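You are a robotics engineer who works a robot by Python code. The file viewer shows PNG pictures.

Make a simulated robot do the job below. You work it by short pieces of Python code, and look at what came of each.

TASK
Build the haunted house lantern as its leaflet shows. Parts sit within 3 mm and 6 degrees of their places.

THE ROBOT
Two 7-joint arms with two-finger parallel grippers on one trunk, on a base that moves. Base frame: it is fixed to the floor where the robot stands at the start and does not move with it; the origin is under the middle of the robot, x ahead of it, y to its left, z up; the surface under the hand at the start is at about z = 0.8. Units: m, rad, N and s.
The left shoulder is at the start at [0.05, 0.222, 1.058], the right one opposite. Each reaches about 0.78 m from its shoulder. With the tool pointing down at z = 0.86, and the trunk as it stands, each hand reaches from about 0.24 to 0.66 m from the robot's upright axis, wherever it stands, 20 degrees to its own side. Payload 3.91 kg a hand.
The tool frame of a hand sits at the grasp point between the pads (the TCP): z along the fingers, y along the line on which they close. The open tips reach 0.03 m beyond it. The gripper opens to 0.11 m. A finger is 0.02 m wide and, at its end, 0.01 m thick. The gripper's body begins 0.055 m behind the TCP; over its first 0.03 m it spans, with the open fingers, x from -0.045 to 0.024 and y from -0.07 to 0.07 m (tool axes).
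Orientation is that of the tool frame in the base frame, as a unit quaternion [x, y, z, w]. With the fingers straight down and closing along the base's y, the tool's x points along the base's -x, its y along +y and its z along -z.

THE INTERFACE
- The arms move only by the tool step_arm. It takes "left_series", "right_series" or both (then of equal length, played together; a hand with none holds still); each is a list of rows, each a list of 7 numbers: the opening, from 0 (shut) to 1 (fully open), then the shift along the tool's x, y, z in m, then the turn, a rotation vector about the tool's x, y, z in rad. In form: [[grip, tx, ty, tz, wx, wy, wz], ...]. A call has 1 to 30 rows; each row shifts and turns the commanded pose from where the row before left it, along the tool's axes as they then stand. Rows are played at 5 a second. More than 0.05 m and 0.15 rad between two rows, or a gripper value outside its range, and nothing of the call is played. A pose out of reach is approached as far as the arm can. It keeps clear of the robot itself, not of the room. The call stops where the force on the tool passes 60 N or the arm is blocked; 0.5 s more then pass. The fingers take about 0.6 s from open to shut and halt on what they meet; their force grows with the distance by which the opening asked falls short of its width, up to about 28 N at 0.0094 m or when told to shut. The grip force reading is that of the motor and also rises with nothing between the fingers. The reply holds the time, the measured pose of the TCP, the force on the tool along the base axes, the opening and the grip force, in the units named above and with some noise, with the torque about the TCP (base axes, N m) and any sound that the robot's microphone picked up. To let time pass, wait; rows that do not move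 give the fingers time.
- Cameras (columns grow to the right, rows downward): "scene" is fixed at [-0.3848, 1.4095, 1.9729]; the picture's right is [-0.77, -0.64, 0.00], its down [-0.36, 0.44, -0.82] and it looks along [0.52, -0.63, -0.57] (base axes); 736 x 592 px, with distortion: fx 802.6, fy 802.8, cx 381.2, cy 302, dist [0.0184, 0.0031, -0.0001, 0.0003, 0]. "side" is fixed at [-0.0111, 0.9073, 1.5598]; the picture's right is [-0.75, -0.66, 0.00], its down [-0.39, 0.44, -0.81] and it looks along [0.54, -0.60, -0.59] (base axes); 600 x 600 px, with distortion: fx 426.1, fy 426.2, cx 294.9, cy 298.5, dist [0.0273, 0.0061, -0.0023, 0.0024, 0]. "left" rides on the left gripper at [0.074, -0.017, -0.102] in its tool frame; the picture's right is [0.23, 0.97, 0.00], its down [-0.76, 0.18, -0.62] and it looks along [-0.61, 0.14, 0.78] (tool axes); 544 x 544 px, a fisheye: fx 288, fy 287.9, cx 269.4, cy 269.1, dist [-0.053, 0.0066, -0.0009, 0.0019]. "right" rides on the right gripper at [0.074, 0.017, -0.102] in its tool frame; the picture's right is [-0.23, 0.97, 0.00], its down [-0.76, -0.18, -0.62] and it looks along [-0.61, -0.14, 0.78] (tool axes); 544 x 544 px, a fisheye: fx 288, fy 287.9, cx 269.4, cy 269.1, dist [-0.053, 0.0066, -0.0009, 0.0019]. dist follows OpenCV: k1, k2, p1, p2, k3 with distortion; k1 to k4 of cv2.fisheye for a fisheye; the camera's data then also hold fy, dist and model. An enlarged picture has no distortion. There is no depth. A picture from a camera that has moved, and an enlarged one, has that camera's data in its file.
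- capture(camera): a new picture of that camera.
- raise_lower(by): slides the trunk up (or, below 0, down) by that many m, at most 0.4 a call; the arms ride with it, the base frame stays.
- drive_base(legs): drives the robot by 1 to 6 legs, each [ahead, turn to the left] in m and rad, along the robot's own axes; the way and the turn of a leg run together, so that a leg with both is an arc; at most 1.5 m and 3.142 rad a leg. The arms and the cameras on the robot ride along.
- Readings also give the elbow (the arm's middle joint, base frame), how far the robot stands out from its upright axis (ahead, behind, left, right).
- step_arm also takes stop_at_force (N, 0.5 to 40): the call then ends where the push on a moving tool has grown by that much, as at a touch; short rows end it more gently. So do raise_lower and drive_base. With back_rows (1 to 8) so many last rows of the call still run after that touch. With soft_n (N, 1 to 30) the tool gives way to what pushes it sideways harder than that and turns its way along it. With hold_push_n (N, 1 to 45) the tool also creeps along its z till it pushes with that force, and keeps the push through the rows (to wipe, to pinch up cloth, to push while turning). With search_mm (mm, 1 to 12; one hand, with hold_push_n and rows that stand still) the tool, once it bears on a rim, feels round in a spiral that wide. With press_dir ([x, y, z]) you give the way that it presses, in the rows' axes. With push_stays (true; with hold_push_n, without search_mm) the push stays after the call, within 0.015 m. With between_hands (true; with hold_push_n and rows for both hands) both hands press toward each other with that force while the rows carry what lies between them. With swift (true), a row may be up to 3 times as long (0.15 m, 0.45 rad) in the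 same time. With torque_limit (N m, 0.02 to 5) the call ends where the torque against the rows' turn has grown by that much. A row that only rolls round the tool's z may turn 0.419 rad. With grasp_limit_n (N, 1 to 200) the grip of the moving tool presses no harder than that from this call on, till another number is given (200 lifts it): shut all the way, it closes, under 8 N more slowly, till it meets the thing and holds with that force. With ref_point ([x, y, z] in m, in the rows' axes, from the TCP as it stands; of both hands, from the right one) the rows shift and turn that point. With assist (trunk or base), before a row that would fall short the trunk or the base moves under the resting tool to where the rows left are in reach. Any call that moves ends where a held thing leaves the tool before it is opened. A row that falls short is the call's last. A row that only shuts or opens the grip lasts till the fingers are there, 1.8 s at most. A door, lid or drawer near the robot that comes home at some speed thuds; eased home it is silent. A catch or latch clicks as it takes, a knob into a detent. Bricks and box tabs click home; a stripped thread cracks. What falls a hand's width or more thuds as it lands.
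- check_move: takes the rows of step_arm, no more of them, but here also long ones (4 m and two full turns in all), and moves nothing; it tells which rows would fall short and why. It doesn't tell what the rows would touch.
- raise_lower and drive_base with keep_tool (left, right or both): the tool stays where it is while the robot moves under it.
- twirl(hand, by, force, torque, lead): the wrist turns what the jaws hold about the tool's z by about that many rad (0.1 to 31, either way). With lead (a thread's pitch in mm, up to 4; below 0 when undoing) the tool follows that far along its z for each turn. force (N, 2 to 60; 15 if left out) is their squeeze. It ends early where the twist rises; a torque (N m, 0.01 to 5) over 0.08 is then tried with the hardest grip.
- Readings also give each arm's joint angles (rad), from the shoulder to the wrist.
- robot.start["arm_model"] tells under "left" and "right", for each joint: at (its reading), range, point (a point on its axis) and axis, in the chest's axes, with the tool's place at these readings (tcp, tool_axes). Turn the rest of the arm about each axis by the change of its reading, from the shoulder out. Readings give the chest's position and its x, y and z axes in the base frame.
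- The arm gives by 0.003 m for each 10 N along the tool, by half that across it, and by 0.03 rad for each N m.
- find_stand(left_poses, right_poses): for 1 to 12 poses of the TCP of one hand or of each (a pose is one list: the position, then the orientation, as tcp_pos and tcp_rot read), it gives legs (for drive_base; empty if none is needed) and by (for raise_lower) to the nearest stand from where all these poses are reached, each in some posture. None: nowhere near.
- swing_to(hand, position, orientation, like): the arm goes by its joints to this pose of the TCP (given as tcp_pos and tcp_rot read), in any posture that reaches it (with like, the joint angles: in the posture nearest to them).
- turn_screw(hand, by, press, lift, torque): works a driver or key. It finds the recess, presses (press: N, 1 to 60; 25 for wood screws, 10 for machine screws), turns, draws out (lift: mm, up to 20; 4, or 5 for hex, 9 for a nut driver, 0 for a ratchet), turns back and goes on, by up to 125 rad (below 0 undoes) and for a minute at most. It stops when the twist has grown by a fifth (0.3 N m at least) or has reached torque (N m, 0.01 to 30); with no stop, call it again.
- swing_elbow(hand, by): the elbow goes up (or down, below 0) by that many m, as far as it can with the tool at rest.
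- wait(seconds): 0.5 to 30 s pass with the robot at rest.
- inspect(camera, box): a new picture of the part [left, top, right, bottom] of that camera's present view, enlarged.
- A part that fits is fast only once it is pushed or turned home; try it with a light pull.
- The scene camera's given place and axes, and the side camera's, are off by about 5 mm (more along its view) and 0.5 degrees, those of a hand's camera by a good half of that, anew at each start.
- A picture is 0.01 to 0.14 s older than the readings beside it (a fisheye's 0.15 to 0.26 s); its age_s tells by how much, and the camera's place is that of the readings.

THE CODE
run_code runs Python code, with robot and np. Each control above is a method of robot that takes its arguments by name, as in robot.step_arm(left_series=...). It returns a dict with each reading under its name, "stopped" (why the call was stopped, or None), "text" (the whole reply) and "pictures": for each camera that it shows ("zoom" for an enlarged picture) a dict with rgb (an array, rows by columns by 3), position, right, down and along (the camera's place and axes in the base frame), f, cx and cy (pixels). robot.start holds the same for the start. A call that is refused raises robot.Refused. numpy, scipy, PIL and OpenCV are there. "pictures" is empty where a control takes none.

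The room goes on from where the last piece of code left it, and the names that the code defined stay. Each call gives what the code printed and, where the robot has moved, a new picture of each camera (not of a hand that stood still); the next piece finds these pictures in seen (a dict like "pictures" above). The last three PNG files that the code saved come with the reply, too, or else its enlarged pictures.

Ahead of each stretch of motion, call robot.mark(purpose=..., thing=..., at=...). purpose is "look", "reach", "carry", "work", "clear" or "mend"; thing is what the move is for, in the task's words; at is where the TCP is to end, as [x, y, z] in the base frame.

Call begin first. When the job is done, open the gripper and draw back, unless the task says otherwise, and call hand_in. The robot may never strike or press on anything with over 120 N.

Request:
begin()

```text
The code runs in /workdir/runs/start0.
t: 0.0
left_tcp_pos: [0.4479, 0.2364, 1.0906]
left_tcp_rot: [-0.001, 1.0, 0.0, 0.0]
left_ft_force: [0.7, -0.5, 0.1]
left_ft_torque: [0.02, -0.01, 0.02]
left_gripper_width: 0.1101
left_grip_force: 0.1
left_joint angles: [1.986, 0.761, -1.428, 1.497, -1.278, 2.011, -2.316]
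left_elbow: [0.2579, 0.4135, 1.1519]
right_tcp_pos: [0.3782, -0.144, 1.148]
right_tcp_rot: [0.0, 1.0, 0.001, 0.001]
right_ft_force: [-0.4, -1.0, -0.3]
right_ft_torque: [0.03, 0.01, 0.02]
right_gripper_width: 0.1099
right_grip_force: 0.1
right_joint angles: [2.166, 0.595, -1.414, 1.597, -1.018, 2.011, -1.972]
right_elbow: [0.2631, -0.3741, 1.2084]
trunk travel left (down, up): [-0.3, 0.182]
robot x, y, heading: [0.0021, -0.0027, 0.003]
stands out: [0.496, 0.293, 0.48, 0.438]
chest position: [-0.0009, 0.0002, 1.0579]
chest axes: [[1.0, 0.0, 0.0], [0.0, 1.0, 0.0], [0.0, 0.0, 1.0]]
at 0 s; pictures: scene, right, left, side
```

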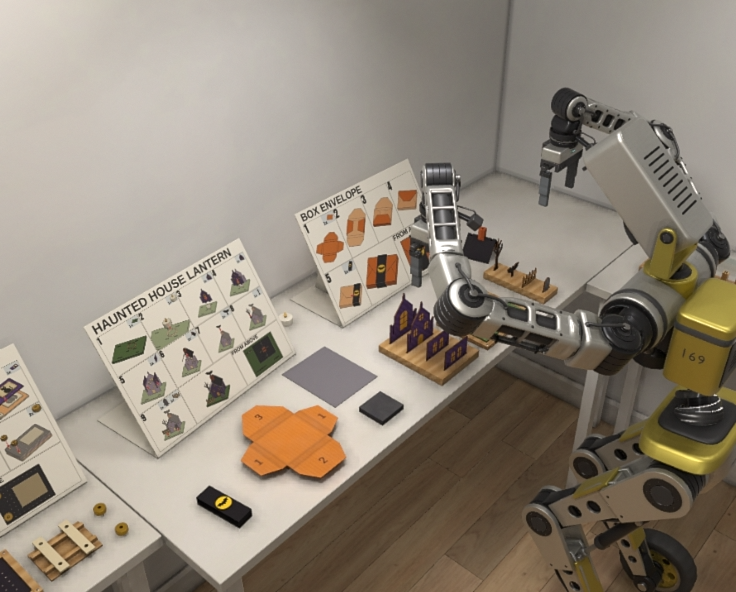

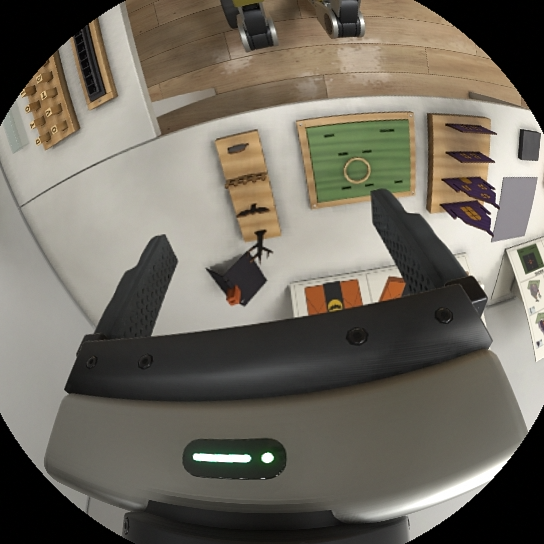

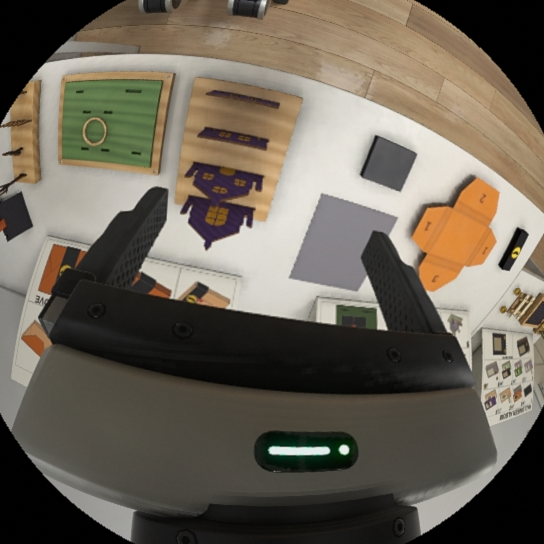

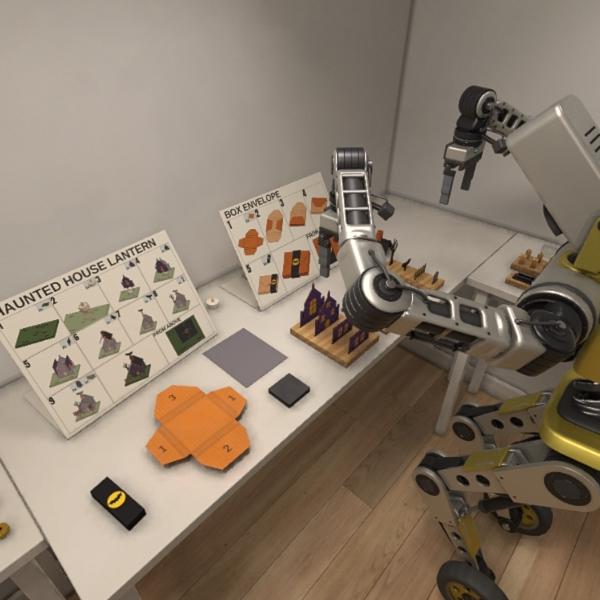

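```python
from PIL import Image
import cv2
def insp(cam, box, name=None):
    r=robot.inspect(camera=cam, box=box)
    p=r['pictures']['zoom']
    if name: Image.fromarray(p['rgb']).save(name)
    return p
p=insp('scene',[80,230,305,460],'a.png')
print(p['rgb'].shape, {k:v for k,v in p.items() if k!='rgb'})
p=insp('side',[0,225,215,440],'b.png')
print(robot.start.keys())
print(robot.start['arm_model'])
```

```text
(589, 736, 3) {'position': array([-0.3848,  1.4095,  1.9729]), 'right': array([-0.7693, -0.6389,  0.    ]), 'down': array([-0.3644,  0.4387, -0.8214]), 'along': array([ 0.5248, -0.6319, -0.5703]), 'f': 2056.1, 'cx': 850.3, 'cy': 184.3, 'age_s': 0.069}
dict_keys(['stopped', 'text', 't', 'left_tcp_pos', 'left_tcp_rot', 'left_ft_force', 'left_ft_torque', 'left_gripper_width', 'left_grip_force', 'left_joint angles', 'left_elbow', 'right_tcp_pos', 'right_tcp_rot', 'right_ft_force', 'right_ft_torque', 'right_gripper_width', 'right_grip_force', 'right_joint angles', 'right_elbow', 'trunk travel left (down, up)', 'robot x, y, heading', 'stands out', 'chest position', 'chest axes', 'pictures', 'arm_model'])
{'left': {'at': [1.98566, 0.76149, -1.4282, 1.49767, -1.27758, 2.00992, -2.31553], 'range': [[-1.15192, 2.96706], [-0.40143, 2.56563], [-2.56563, 2.56563], [0.03491, 2.51327], [-2.86234, 2.86234], [-2.00713, 2.00713], [-3.00197, 3.00197]], 'point': [[0.05, 0.1578, 0.0], [0.05, 0.2222, 0.0], [0.1091, 0.2838, 0.0261], [0.2585, 0.4133, 0.0949], [0.3275, 0.3669, 0.1394], [0.4479, 0.2368, 0.2228], [0.4479, 0.2368, 0.1678]], 'axis': [[0.0, -1.0, 0.0], [-0.4031, 0.0, 0.9151], [-0.6624, -0.69, -0.2918], [0.4888, -0.1029, -0.8663], [-0.6146, 0.6641, -0.4257], [0.734, 0.6792, -0.0002], [-0.0002, 0.0006, 1.0]], 'slides': [False, False, False, False, False, False, False], 'tcp':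 [0.4479, 0.2367, 0.0328], 'tool_axes': [[-1.0, -0.0019, -0.0002], [-0.0019, 1.0, -0.0006], [0.0002, -0.0006, -1.0]]}, 'right': {'at': [2.16595, 0.59463, -1.41459, 1.59733, -1.0184, 2.00992, -1.9717], 'range': [[-1.15192, 2.96706], [-0.40143, 2.56563], [-2.56563, 2.56563], [0.03491, 2.51327], [-2.86234, 2.86234], [-2.00713, 2.00713], [-3.00197, 3.00197]], 'point': [[0.05, -0.1578, 0.0], [0.05, -0.2222, 0.0], [0.1112, -0.2723, 0.0415], [0.2616, -0.3726, 0.147], [0.308, -0.3066, 0.1958], [0.377, -0.1435, 0.2794], [0.3771, -0.1434, 0.2244]], 'axis': [[0.0, -1.0, 0.0], [0.5606, 0.0, -0.8281], [0.686, -0.5602, 0.4644], [-0.626, -0.1289, 0.7691], [0.3527, 0.8328, 0.4266], [-0.9206, 0.3905, -0.0014], [0.002, 0.0009, -1.0]], 'slides': [False, False, False, False, False, False, False], 'tcp': [0.3774, -0.1433, 0.0894], 'tool_axes': [[-1.0, 0.0003, -0.002], [0.0003, 1.0, 0.0009], [0.002, 0.0009, -1.0]]}}
at 0 s; pictures: a.png, b.png
```

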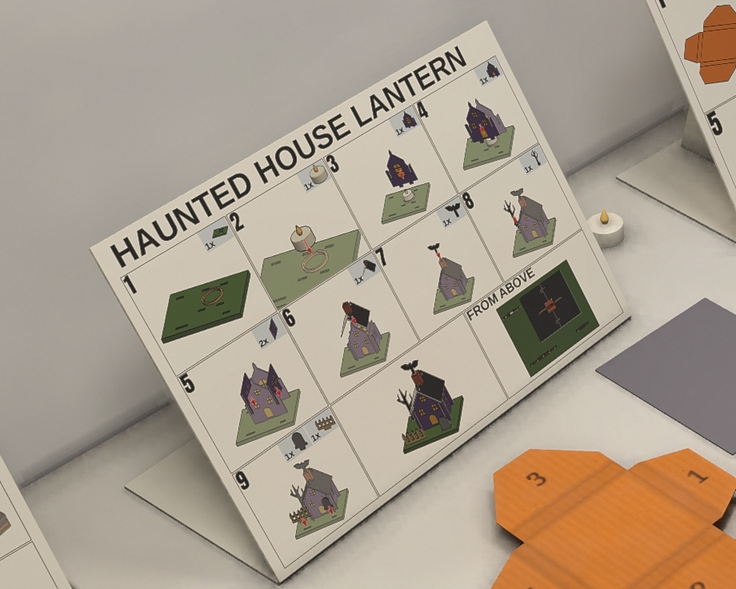

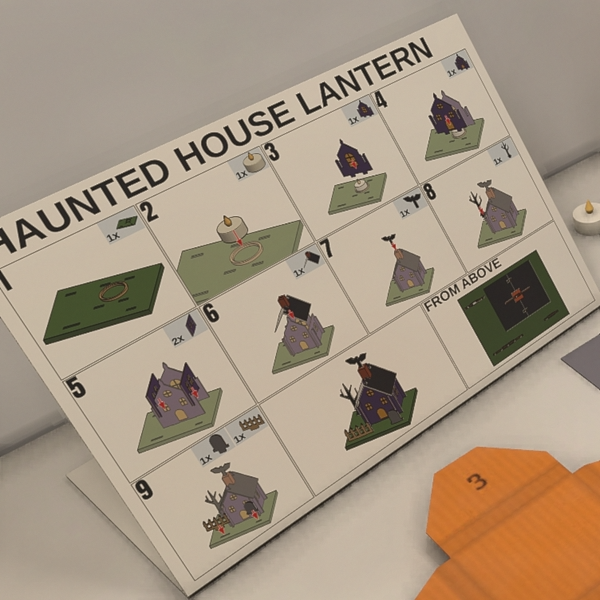

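```python
p=insp('scene',[90,295,190,385],'a.png')
p=insp('scene',[170,250,270,340],'b.png')
p=insp('scene',[110,355,210,455],'c.png')
```

```text
at 0 s; pictures: a.png, b.png, c.png
```

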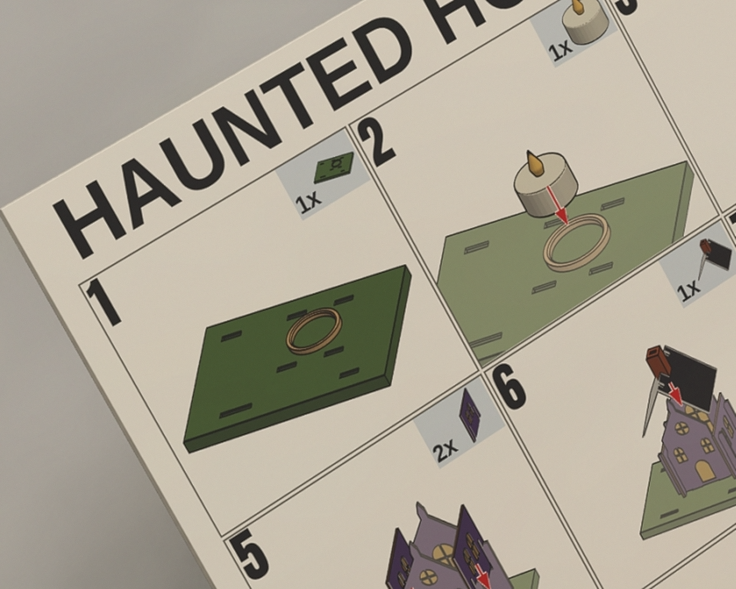

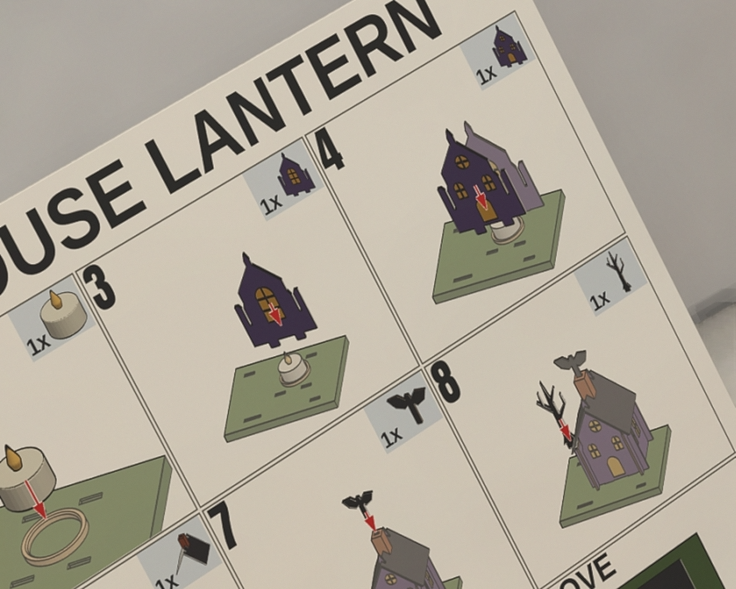

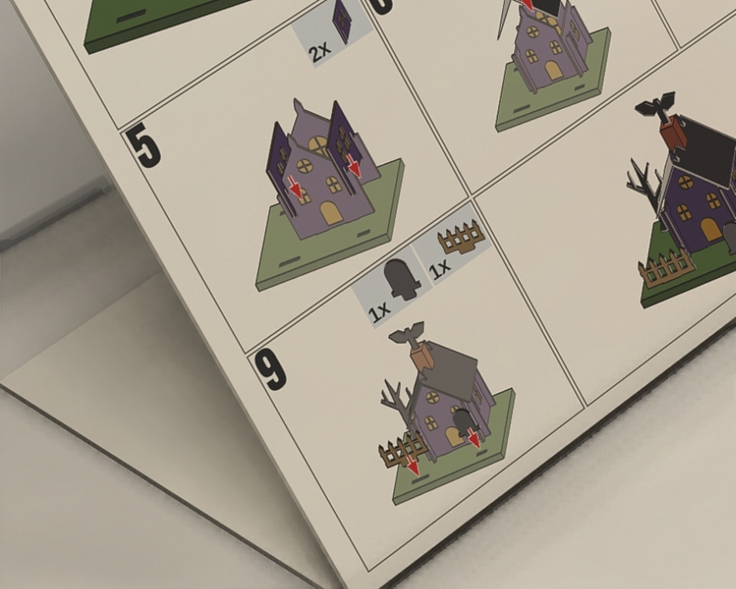

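```python
p=insp('scene',[200,300,300,395],'a.png')
p=insp('scene',[160,335,260,425],'b.png')
p=insp('side',[135,290,215,370],'c.png')
```

```text
at 0 s; pictures: a.png, b.png, c.png
```

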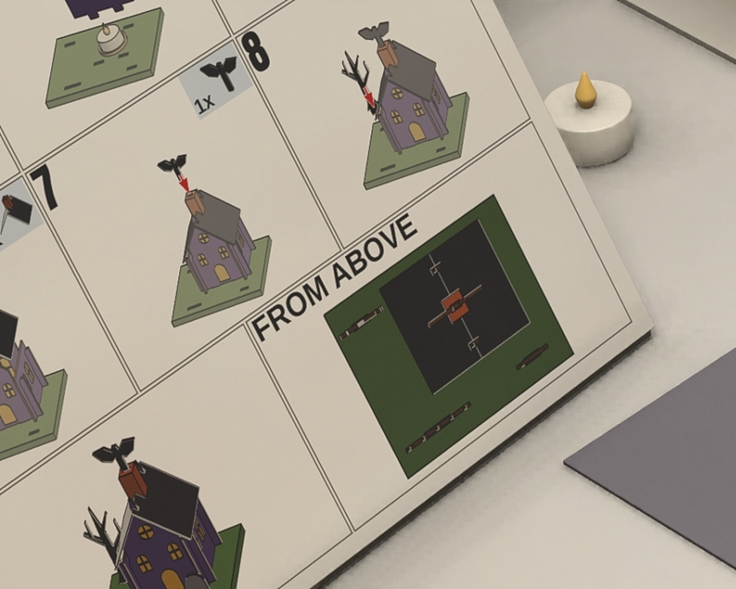

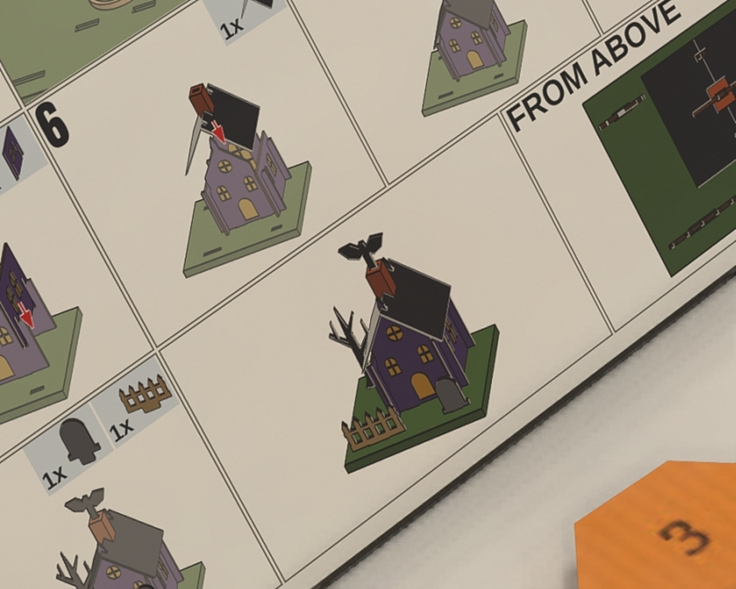

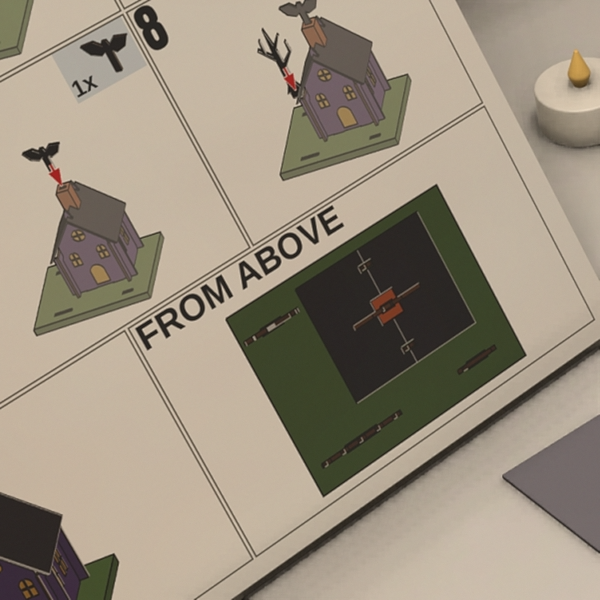

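```python
p=insp('right',[285,95,445,225],'a.png');print({k:v for k,v in p.items() if k!='rgb'})
p=insp('right',[190,120,310,320],'b.png')
p=insp('left',[160,65,320,255],'c.png')
```

```text
{'position': array([ 0.3033, -0.1262,  1.2475]), 'right': array([2.269e-01, 9.739e-01, 9.000e-04]), 'down': array([ 0.7596, -0.1775,  0.6256]), 'along': array([ 0.6095, -0.1412, -0.7801]), 'f': 658.2, 'cx': -36.1, 'cy': 610.3, 'age_s': 0.222}
at 0 s; pictures: a.png, b.png, c.png
```

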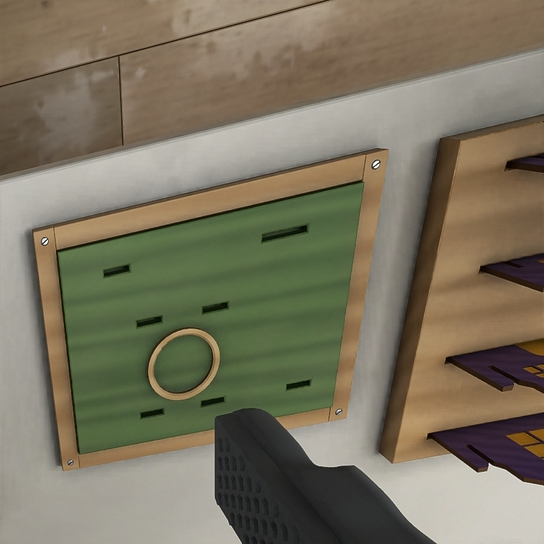

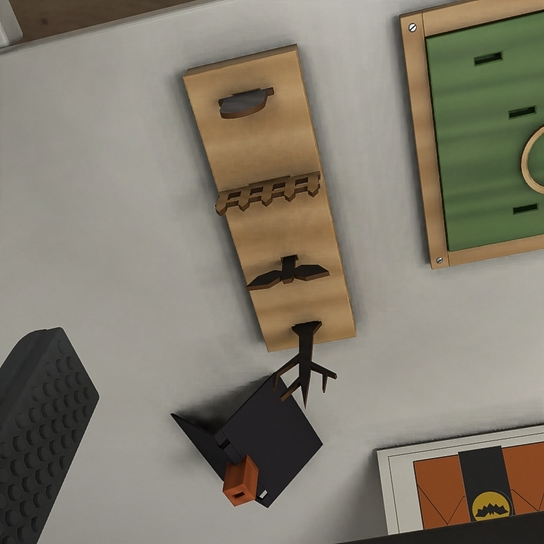

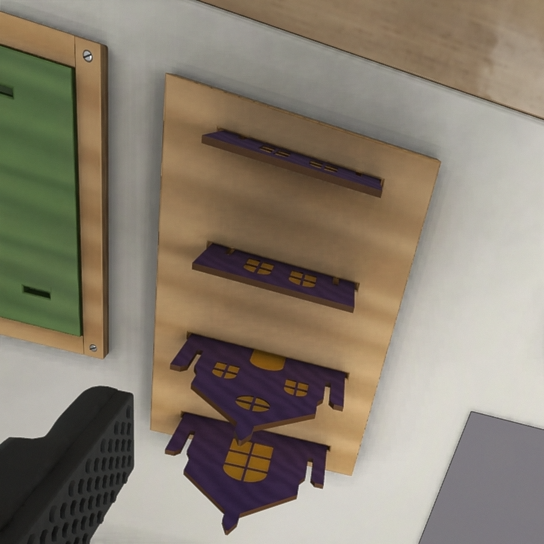

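```python
p=insp('scene',[370,280,490,395],'a.png')
p=insp('scene',[450,215,570,315],'b.png')
p=insp('side',[285,275,385,375],'c.png')
```

```text
at 0 s; pictures: a.png, b.png, c.png
```

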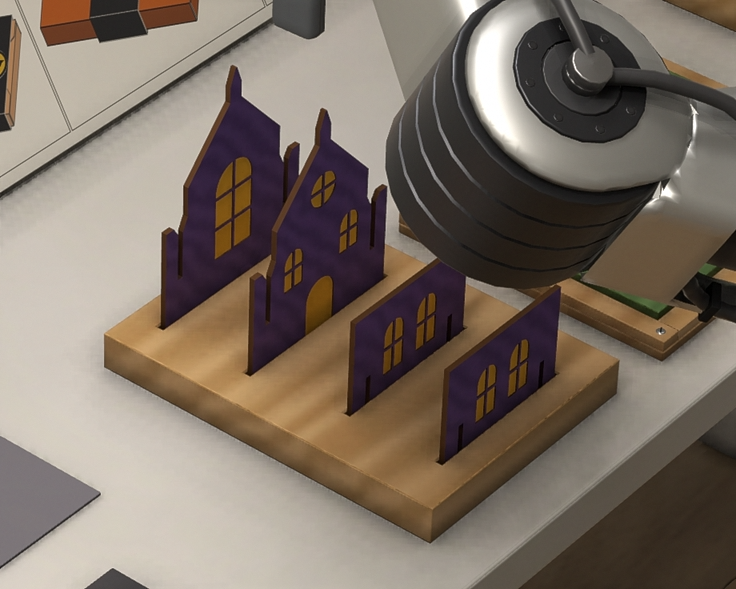

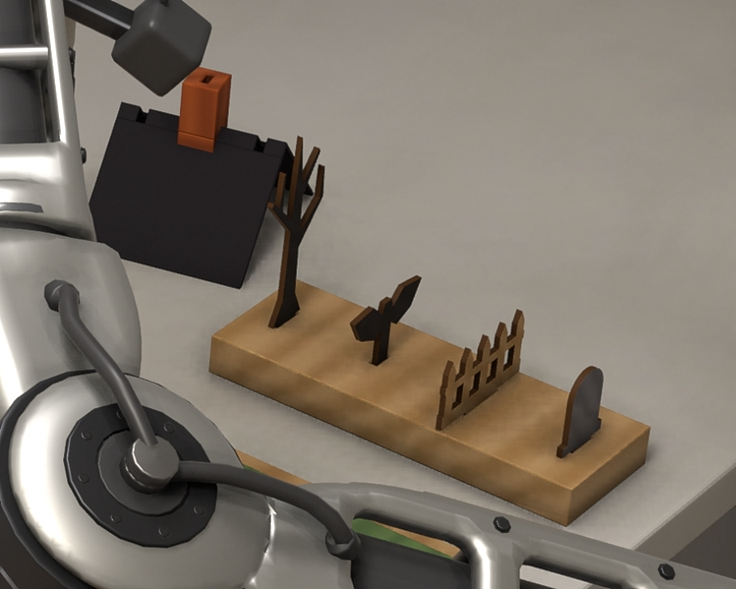

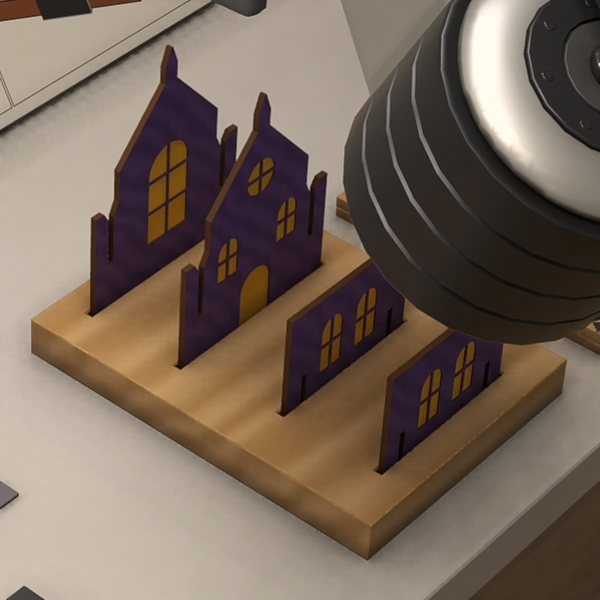

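```python
from scipy.spatial.transform import Rotation as Rot
from scipy.optimize import least_squares
np.set_printoptions(precision=4,suppress=True,linewidth=160)
P={}
def Z(key,cam,box,name=None):
    p=insp(cam,box,name); p['cam']=cam; P[key]=p; return p
def ray(p,u,v):
    d=np.array(p['right'])*(u-p['cx'])/p['f']+np.array(p['down'])*(v-p['cy'])/p['f']+np.array(p['along'])
    return np.array(p['position']),d/np.linalg.norm(d)
def onz(p,u,v,z):
    o,d=ray(p,u,v); return o+d*(z-o[2])/d[2]
def proj(p,X):
    X=np.atleast_2d(X)-p['position']
    z=X@p['along']
    return np.stack([p['cx']+p['f']*(X@p['right'])/z,p['cy']+p['f']*(X@p['down'])/z],1)
def tri(obs):
    A=np.zeros((3,3));b=np.zeros(3);rs=[]
    for p,u,v in obs:
        if isinstance(p,str): p=P[p]
        o,d=ray(p,u,v);M=np.eye(3)-np.outer(d,d);A+=M;b+=M@o;rs.append((o,M))
    X=np.linalg.solve(A,b)
    return X,np.array([np.linalg.norm(M@(X-o)) for o,M in rs])*1000
Z('r0base','right',[292,103,422,213],'a.png')
Z('l0base','left',[52,62,182,182],'b.png')
Z('s0tea','scene',[257,290,317,350],'c.png')
for k in P: print(k,{a:v for a,v in P[k].items() if a!='rgb'})
print({a:v for a,v in robot.start['pictures']['left'].items() if a!='rgb'})
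```

```text
r0base {'position': array([ 0.3033, -0.1262,  1.2475]), 'right': array([0.2269, 0.9739, 0.0009]), 'down': array([ 0.7596, -0.1775,  0.6256]), 'along': array([ 0.6095, -0.1412, -0.7801]), 'f': 864.0, 'cx': -69.0, 'cy': 691.2, 'age_s': 0.222, 'cam': 'right'}
l0base {'position': array([0.3732, 0.219 , 1.1926]), 'right': array([-0.2293,  0.9733, -0.0013]), 'down': array([0.7612, 0.1802, 0.623 ]), 'along': array([ 0.6066,  0.1419, -0.7822]), 'f': 496.8, 'cx': 706.5, 'cy': 689.5, 'age_s': 0.229, 'cam': 'left'}
s0tea {'position': array([-0.3848,  1.4095,  1.9729]), 'right': array([-0.7693, -0.6389,  0.    ]), 'down': array([-0.3644,  0.4387, -0.8214]), 'along': array([ 0.5248, -0.6319, -0.5703]), 'f': 7884.6, 'cx': 1293.3, 'cy': 117.5, 'age_s': 0.069, 'cam': 'scene'}
{'position': array([0.3732, 0.219 , 1.1926]), 'right': array([-0.2293,  0.9733, -0.0013]), 'down': array([0.7612, 0.1802, 0.623 ]), 'along': array([ 0.6066,  0.1419, -0.7822]), 'f': 288.0, 'cx': 269.4, 'cy': 269.1, 'fy': 287.9, 'dist': array([-0.053 ,  0.0066, -0.0009,  0.0019]), 'model': 'fisheye', 'age_s': 0.229}
at 0 s; pictures: a.png, b.png, c.png
```

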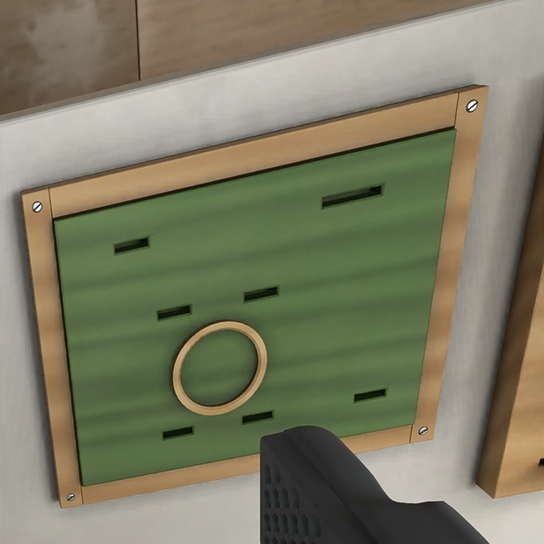

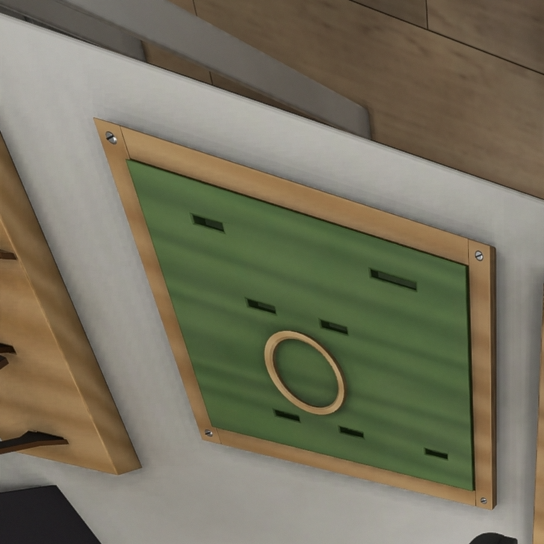

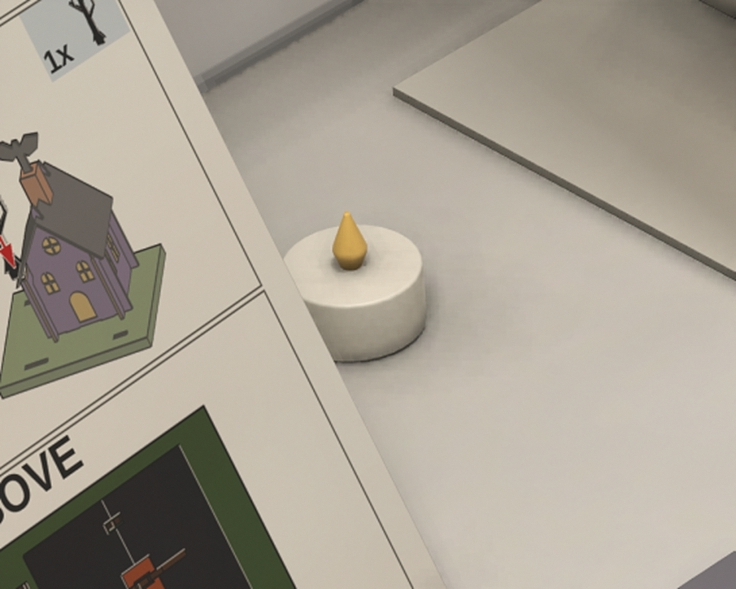

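```python
print(tri([('r0base',37,207),('l0base',111,137.5)]))
print(tri([('r0base',472,105.5),('l0base',479,256)]))
print(tri([('r0base',70.5,497.5),('l0base',208.5,433)]))
print(tri([('r0base',423,430),('l0base',483,500)]))
Z('s0A','scene',[370,280,490,395],'a.png')
Z('l0A','left',[168,72,312,255],'b.png')
Z('r0A','right',[418,108,508,243],'c.png')
```

```text
(array([ 0.3834, -0.0962,  0.814 ]), array([1.0526, 1.0526]))
(array([0.3878, 0.0866, 0.8128]), array([1.0042, 1.0042]))
(array([ 0.5265, -0.0998,  0.8139]), array([0.9185, 0.9185]))
(array([0.5303, 0.083 , 0.8134]), array([1.0009, 1.0009]))
at 0 s; pictures: a.png, b.png, c.png
```

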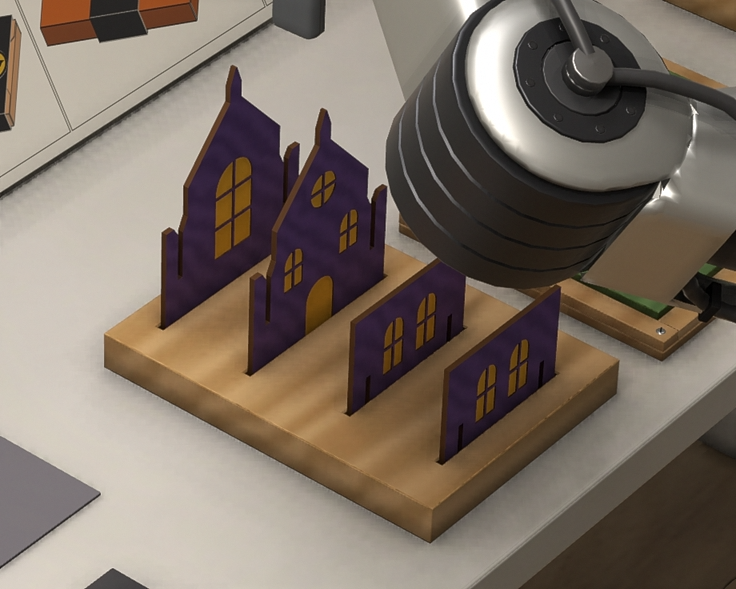

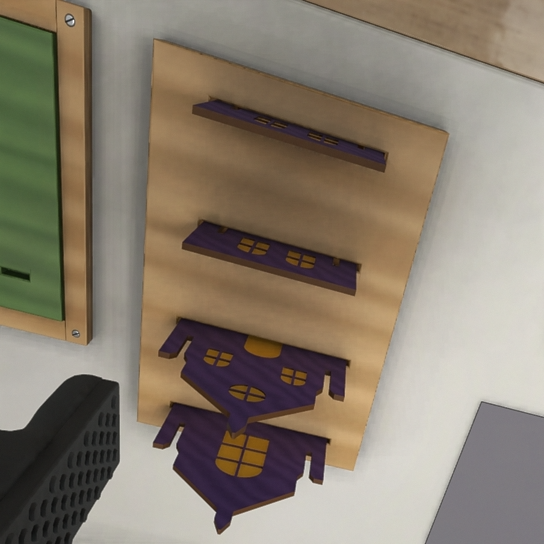

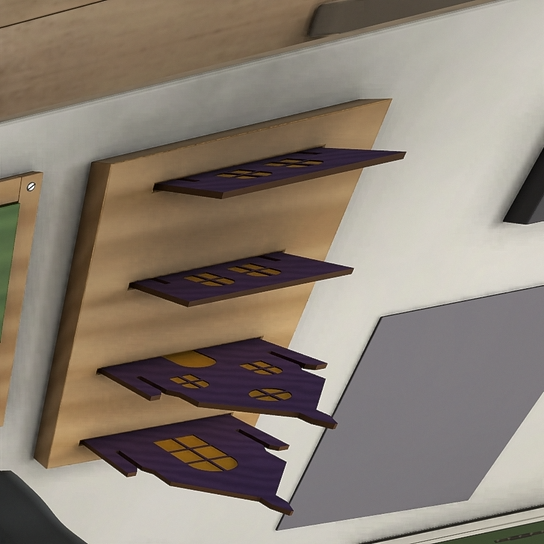

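```python
Z('d0A','side',[285,275,385,375],'a.png')
Z('d0B','side',[375,230,455,310],'b.png')
Z('d0tea','side',[188,278,238,328],'c.png')
```

```text
at 0 s; pictures: a.png, b.png, c.png
```

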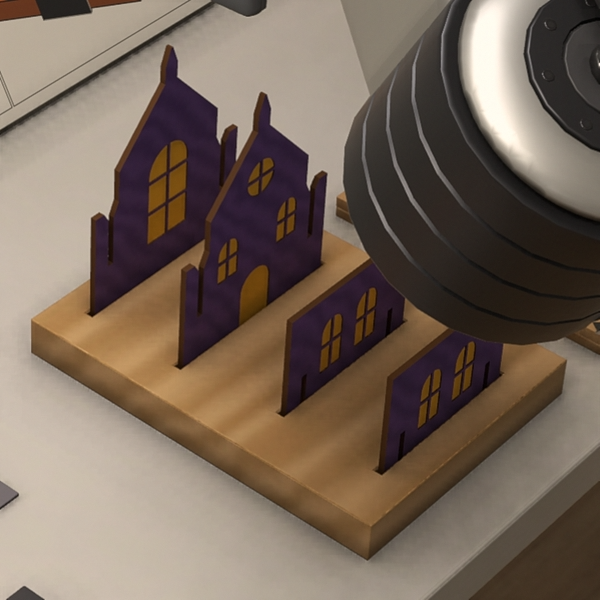

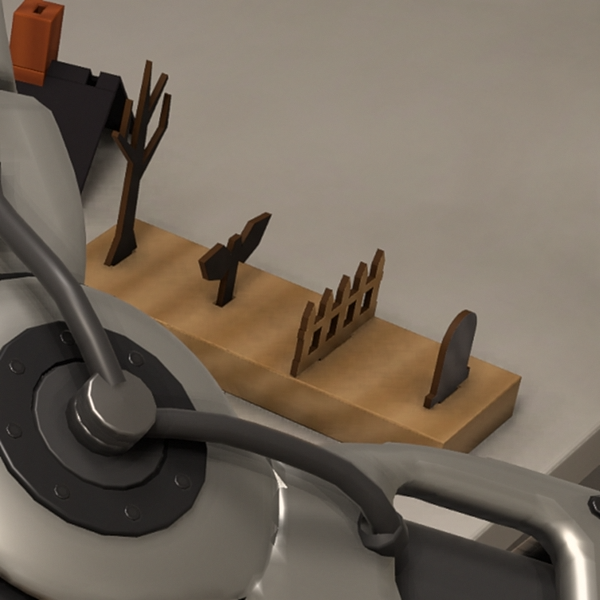

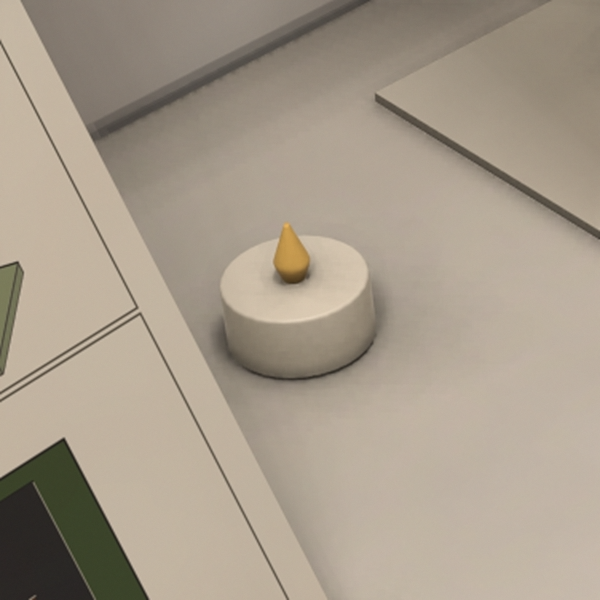

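```python
Z('s0B','scene',[455,220,565,308],'a.png')
Z('r0B','right',[200,125,300,265],'b.png')
Z('r0roof','right',[195,230,285,320],'c.png')
```

```text
at 0 s; pictures: a.png, b.png, c.png
```

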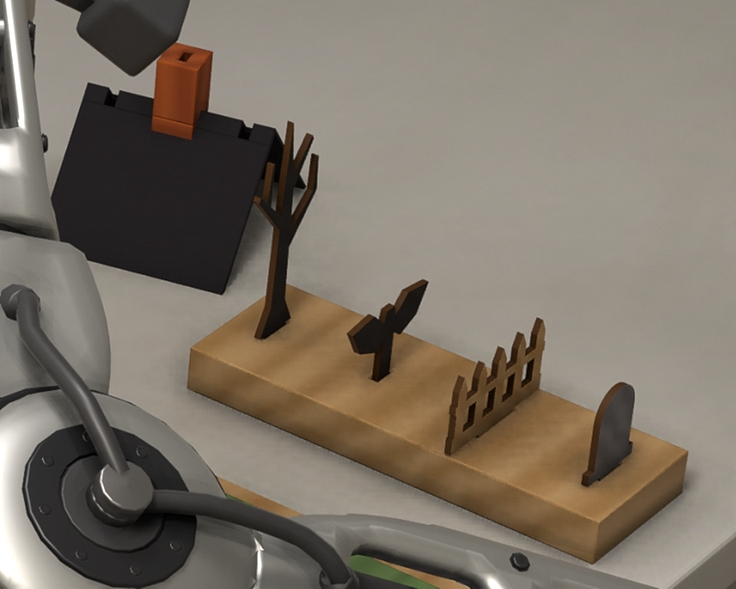

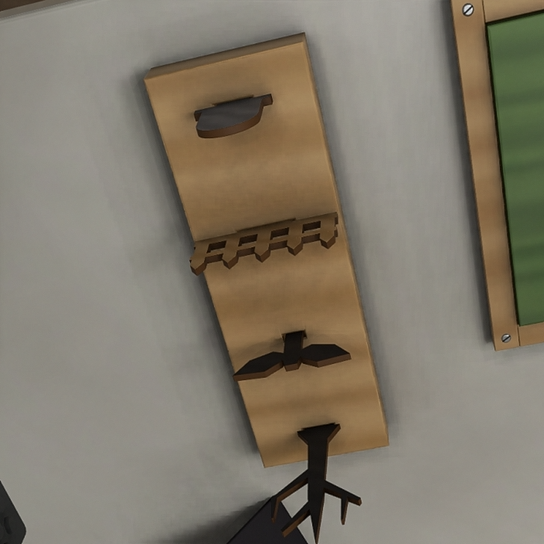

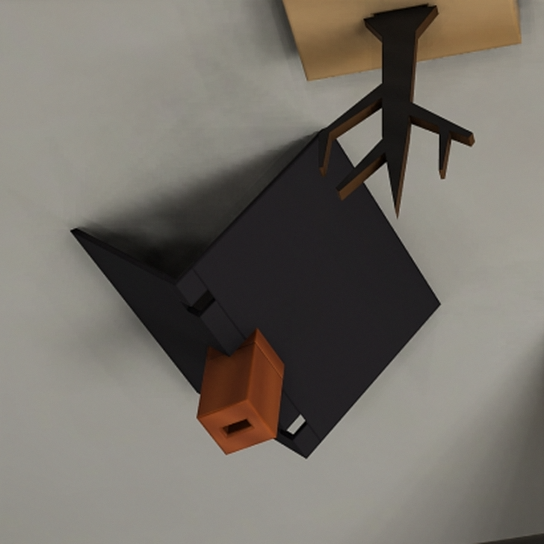

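```python
OBS={}
def ob(name,*lst):
    OBS.setdefault(name,[]).extend(lst)
ob('sc_nr',('r0base',37,207),('l0base',111,137.5),('r0B',468,9.5))
ob('sc_nl',('r0base',472,105.5),('l0base',479,256),('s0A',661,331),('r0A',31.5,186),('l0A',70,20))
ob('sc_fr',('r0base',70.5,497.5),('l0base',208.5,433),('r0B',506.5,338.5))
ob('sc_fl',('r0base',423,430),('l0base',483,500),('l0A',76,333.5))
ob('A_nl',('s0A',432,509),('d0A',371,525),('l0A',448,131),('r0A',392,99))
ob('A_nr',('s0A',619,361),('d0A',566,359),('l0A',154,39.5),('r0A',110,163))
ob('A_fl',('s0A',104,334),('d0A',31,319),('l0A',354,470))
ob('A_fr',('l0A',137,420),('r0A',48,468))
ob('finB',('s0A',233,66),('d0A',169,45),('l0A',220,532),('r0A',292,511))
ob('finF',('s0A',324,109),('d0A',262,93),('l0A',235,436),('r0A',336,425))
ob('B_nl',('s0B',597,522),('d0B',443,444),('r0B',304,40))
ob('B_nr',('s0B',688,451),('d0B',521,376),('r0B',144,79))
ob('B_fl',('s0B',190,347),('r0B',389,445),('l0base',141,468))
ob('treetip',('s0B',290,122),('d0B',149,61),('r0roof',398,215))
ob('chim',('s0B',185,57),('d0B',40,9),('r0roof',237,426))
ob('tea',('s0tea',347,212),('d0tea',287,224))
ob('mat_nr',('s0A',101,493),('d0A',19,494),('l0A',482,402),('r0A',383,317))
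CAMS=['scene','side','left','right']
CAL={c:np.zeros(6) for c in CAMS}
def corr(p,cal=None):
    c=(cal or CAL)[p['cam']]
    R=np.stack([p['right'],p['down'],p['along']],1).astype(float)
    U,_,Vt=np.linalg.svd(R);R=U@Vt
    R2=R@Rot.from_rotvec(c[3:]).as_matrix()
    q=dict(p);q['position']=np.array(p['position'])+R@c[:3]
    q['right'],q['down'],q['along']=R2.T
    return q
def C(k): return corr(P[k])
def ctri(obs): return tri([(C(k),u,v) for k,u,v in obs])
PTS={}
ZPRI={}
def BA(verbose=True):
    names=list(OBS)
    X0=[PTS[n] if n in PTS else ctri(OBS[n])[0] for n in names]
    x0=np.concatenate([CAL[c] for c in CAMS]+X0)
    keys=sorted({k for n in names for k,_,_ in OBS[n]})
    def f(x,rep=False):
        cal={c:x[6*i:6*i+6] for i,c in enumerate(CAMS)}
        cp={k:corr(P[k],cal) for k in keys}
        r=[]
        for c in CAMS:
            s=np.array([.004,.004,.007,.006,.006,.006]) if c in('scene','side') else np.array([.002,.002,.003,.0035,.0035,.0035])
            r.append(cal[c]/s)
        for i,n in enumerate(names):
            X=x[24+3*i:27+3*i];e=[]
            for k,u,v in OBS[n]:
                o,d=ray(cp[k],u,v);w=X-o;w=w-d*(w@d)
                e.append(np.linalg.norm(w)*1000)
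                r.append(w/0.0004)
            if n in ZPRI: r.append([(X[2]-ZPRI[n][0])/ZPRI[n][1]])
            if rep: print(n,X,np.round(e,2))
        return np.concatenate(r)
    s=least_squares(f,x0,loss='soft_l1',f_scale=2.0,x_scale=0.001)
    for i,c in enumerate(CAMS): CAL[c]=s.x[6*i:6*i+6]
    for i,n in enumerate(names): PTS[n]=s.x[24+3*i:27+3*i]
    if verbose: f(s.x,True)
    for c in CAMS: print(c,CAL[c][:3]*1000,np.degrees(CAL[c][3:]))
BA()
```

```text
sc_nr [ 0.3831 -0.0969  0.8176] [0.23 0.33 0.09]
sc_nl [0.3882 0.0857 0.8134] [0.28 0.44 0.71 0.33 0.46]
sc_fr [ 0.5247 -0.1005  0.8185] [0.38 0.93 0.38]
sc_fl [0.5305 0.0814 0.8153] [0.57 0.34 0.48]
A_nl [0.3894 0.2637 0.8201] [0.25 0.08 0.98 0.65]
A_nr [0.3861 0.1243 0.8196] [0.31 0.47 0.16 0.26]
A_fl [0.5792 0.2595 0.8194] [0.21 0.03 0.22]
A_fr [0.5737 0.1194 0.8236] [0.17 0.17]
finB [0.5603 0.1911 0.9402] [0.26 0.31 0.51 1.06]
finF [0.5082 0.1924 0.9402] [0.53 0.32 0.87 0.62]
B_nl [ 0.3788 -0.1612  0.8205] [0.58 0.3  0.32]
B_nr [ 0.3775 -0.2274  0.8204] [0.1  0.12 0.03]
B_fl [ 0.5686 -0.1664  0.8187] [1.02 0.76 7.32]
treetip [ 0.5512 -0.1978  0.9164] [0.04 0.12 0.16]
chim [ 0.6489 -0.275   0.8773] [0.47 0.18 0.44]
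tea [0.8277 0.3203 0.8361] [0.07 0.07]
mat_nr [0.5211 0.3312 0.8019] [0.39 0.59 0.57 0.76]
scene [-1.2138 -6.218   1.4377] [ 0.1125  0.0245 -0.1136]
side [4.2387 1.6652 5.7511] [ 0.0134 -0.1833 -0.1392]
left [ 2.3871 -0.0724  0.2257] [-0.2333 -0.6706 -0.176 ]
right [-0.7844  0.2795  1.1877] [0.1595 0.0267 0.1007]
at 0 s; pictures: none, as the robot has not moved
```

```python
OBS['B_fl']=OBS['B_fl'][:2]
Z('s0L','scene',[220,150,430,370],'a.png')
Z('d0L','side',[150,165,340,355],'b.png')
Z('l0L','left',[190,260,400,360],'c.png')
```

```text
at 0 s; pictures: a.png, b.png, c.png
```

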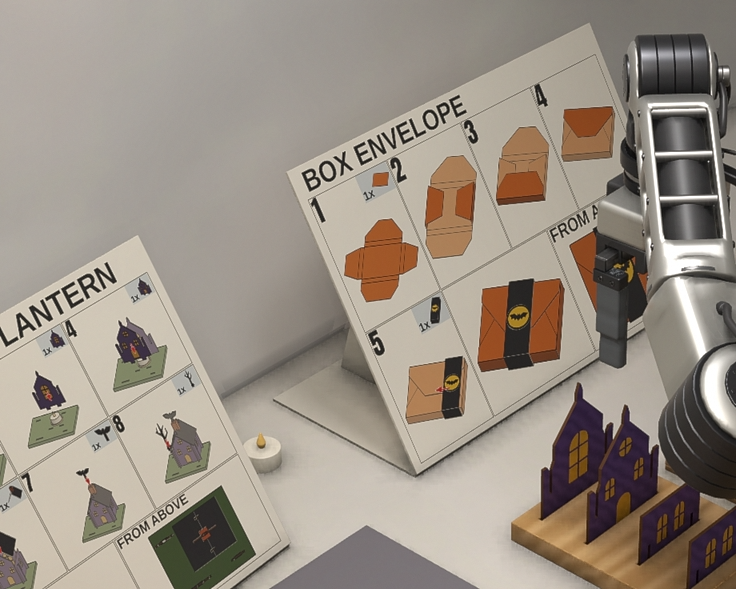

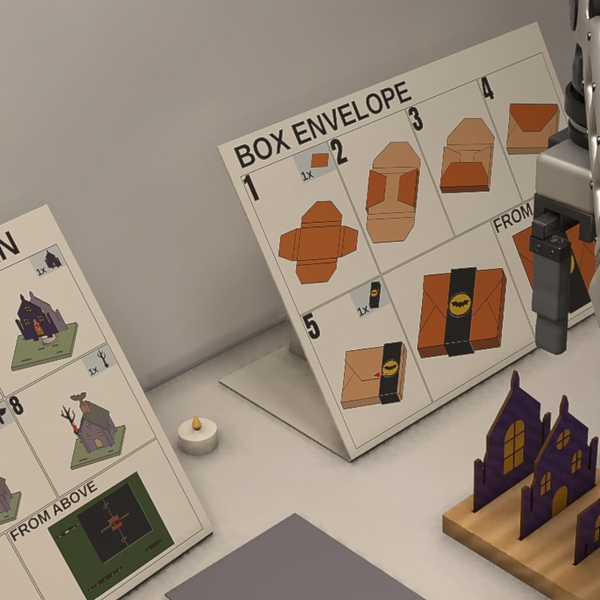

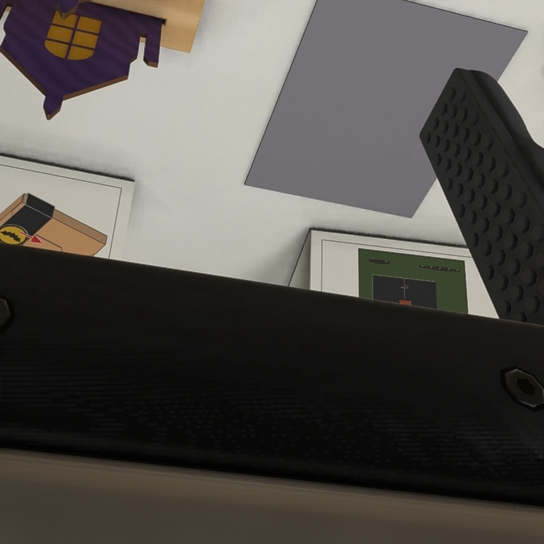

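```python
ob('E_tl',('s0L',287,172),('d0L',218,146))
ob('E_tr',('s0L',590,23),('d0L',535,22))
ob('E_bl',('s0L',417,474),('d0L',350,460),('l0L',134,181))
ob('E_foot',('s0L',273,399),('d0L',219,381),('s0tea',393,90),('d0tea',375,95))
ob('H_tr',('s0L',138,236),('d0L',47,205))
ob('H_br',('s0L',289,546),('d0L',213,533),('l0L',311,230))
ob('mat_fr',('s0L',367,525),('d0L',296,513),('l0L',244,184))
for n in ['sc_nr','sc_nl','sc_fr','sc_fl']: ZPRI[n]=(0.8135,0.0008)
for n in ['A_nl','A_nr','A_fl','A_fr','B_nl','B_nr','B_fl']: ZPRI[n]=(0.820,0.0008)
for n in ['mat_nr','mat_fr']: ZPRI[n]=(0.801,0.001)
BA()
```

```text
sc_nr [ 0.3822 -0.0955  0.8135] [0.1  0.07 0.03]
sc_nl [0.3867 0.0874 0.8128] [0.07 0.26 0.36 0.13 0.03]
sc_fr [ 0.525  -0.099   0.8135] [0.14 0.03 0.13]
sc_fl [0.5292 0.0837 0.8132] [0.14 0.26 0.38]
A_nl [0.3877 0.2654 0.8199] [0.25 0.17 0.96 0.52]
A_nr [0.3845 0.1259 0.8194] [0.29 0.4  0.3  0.46]
A_fl [0.5769 0.2615 0.8199] [0.21 0.2  0.28]
A_fr [0.5728 0.1217 0.8209] [0.34 0.43]
finB [0.5586 0.1922 0.9399] [0.47 0.25 0.27 0.91]
finF [0.5067 0.1936 0.94  ] [0.52 0.19 0.53 0.45]
B_nl [ 0.377  -0.1603  0.8202] [0.69 0.39 0.23]
B_nr [ 0.3757 -0.2266  0.8201] [0.03 0.08 0.08]
B_fl [ 0.567  -0.1655  0.82  ] [0.15 0.14]
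treetip [ 0.5492 -0.1966  0.9169] [0.11 0.42 0.3 ]
chim [ 0.6466 -0.2735  0.8782] [0.4  0.42 0.26]
tea [0.8315 0.3175 0.8318] [0.11 0.11]
mat_nr [0.5193 0.3329 0.8017] [0.16 0.32 0.15 0.47]
E_tl [0.8532 0.2409 1.0641] [0.2 0.2]
E_tr [ 0.841  -0.1771  1.0647] [1.03 1.02]
E_bl [0.7033 0.2458 0.8039] [0.53 0.97 0.67]
E_foot [0.8971 0.2387 0.7993] [0.11 0.27 0.22 0.3 ]
H_tr [0.8705 0.4017 1.0634] [0. 0.]
H_br [0.7214 0.3935 0.8015] [0.68 0.5  1.06]
mat_fr [0.6884 0.3281 0.8013] [0.31 0.34 0.07]
scene [-0.1836 -2.1367 -2.8429] [ 0.2027  0.0004 -0.0647]
side [3.2382 5.427  4.2999] [ 0.1383 -0.1118 -0.0772]
left [-0.0741  0.3266  1.1161] [ 0.0749 -0.0549  0.1126]
right [ 0.2332  0.1396 -0.0075] [ 0.3231 -0.0097  0.0508]
at 0 s; pictures: none, as the robot has not moved
```

```python
Z('s0G','scene',[515,85,635,215],'a.png')
Z('d0G','side',[415,85,540,210],'b.png')
Z('d0GL','side',[295,140,435,285],'c.png')
```

```text
at 0 s; pictures: a.png, b.png, c.png
```

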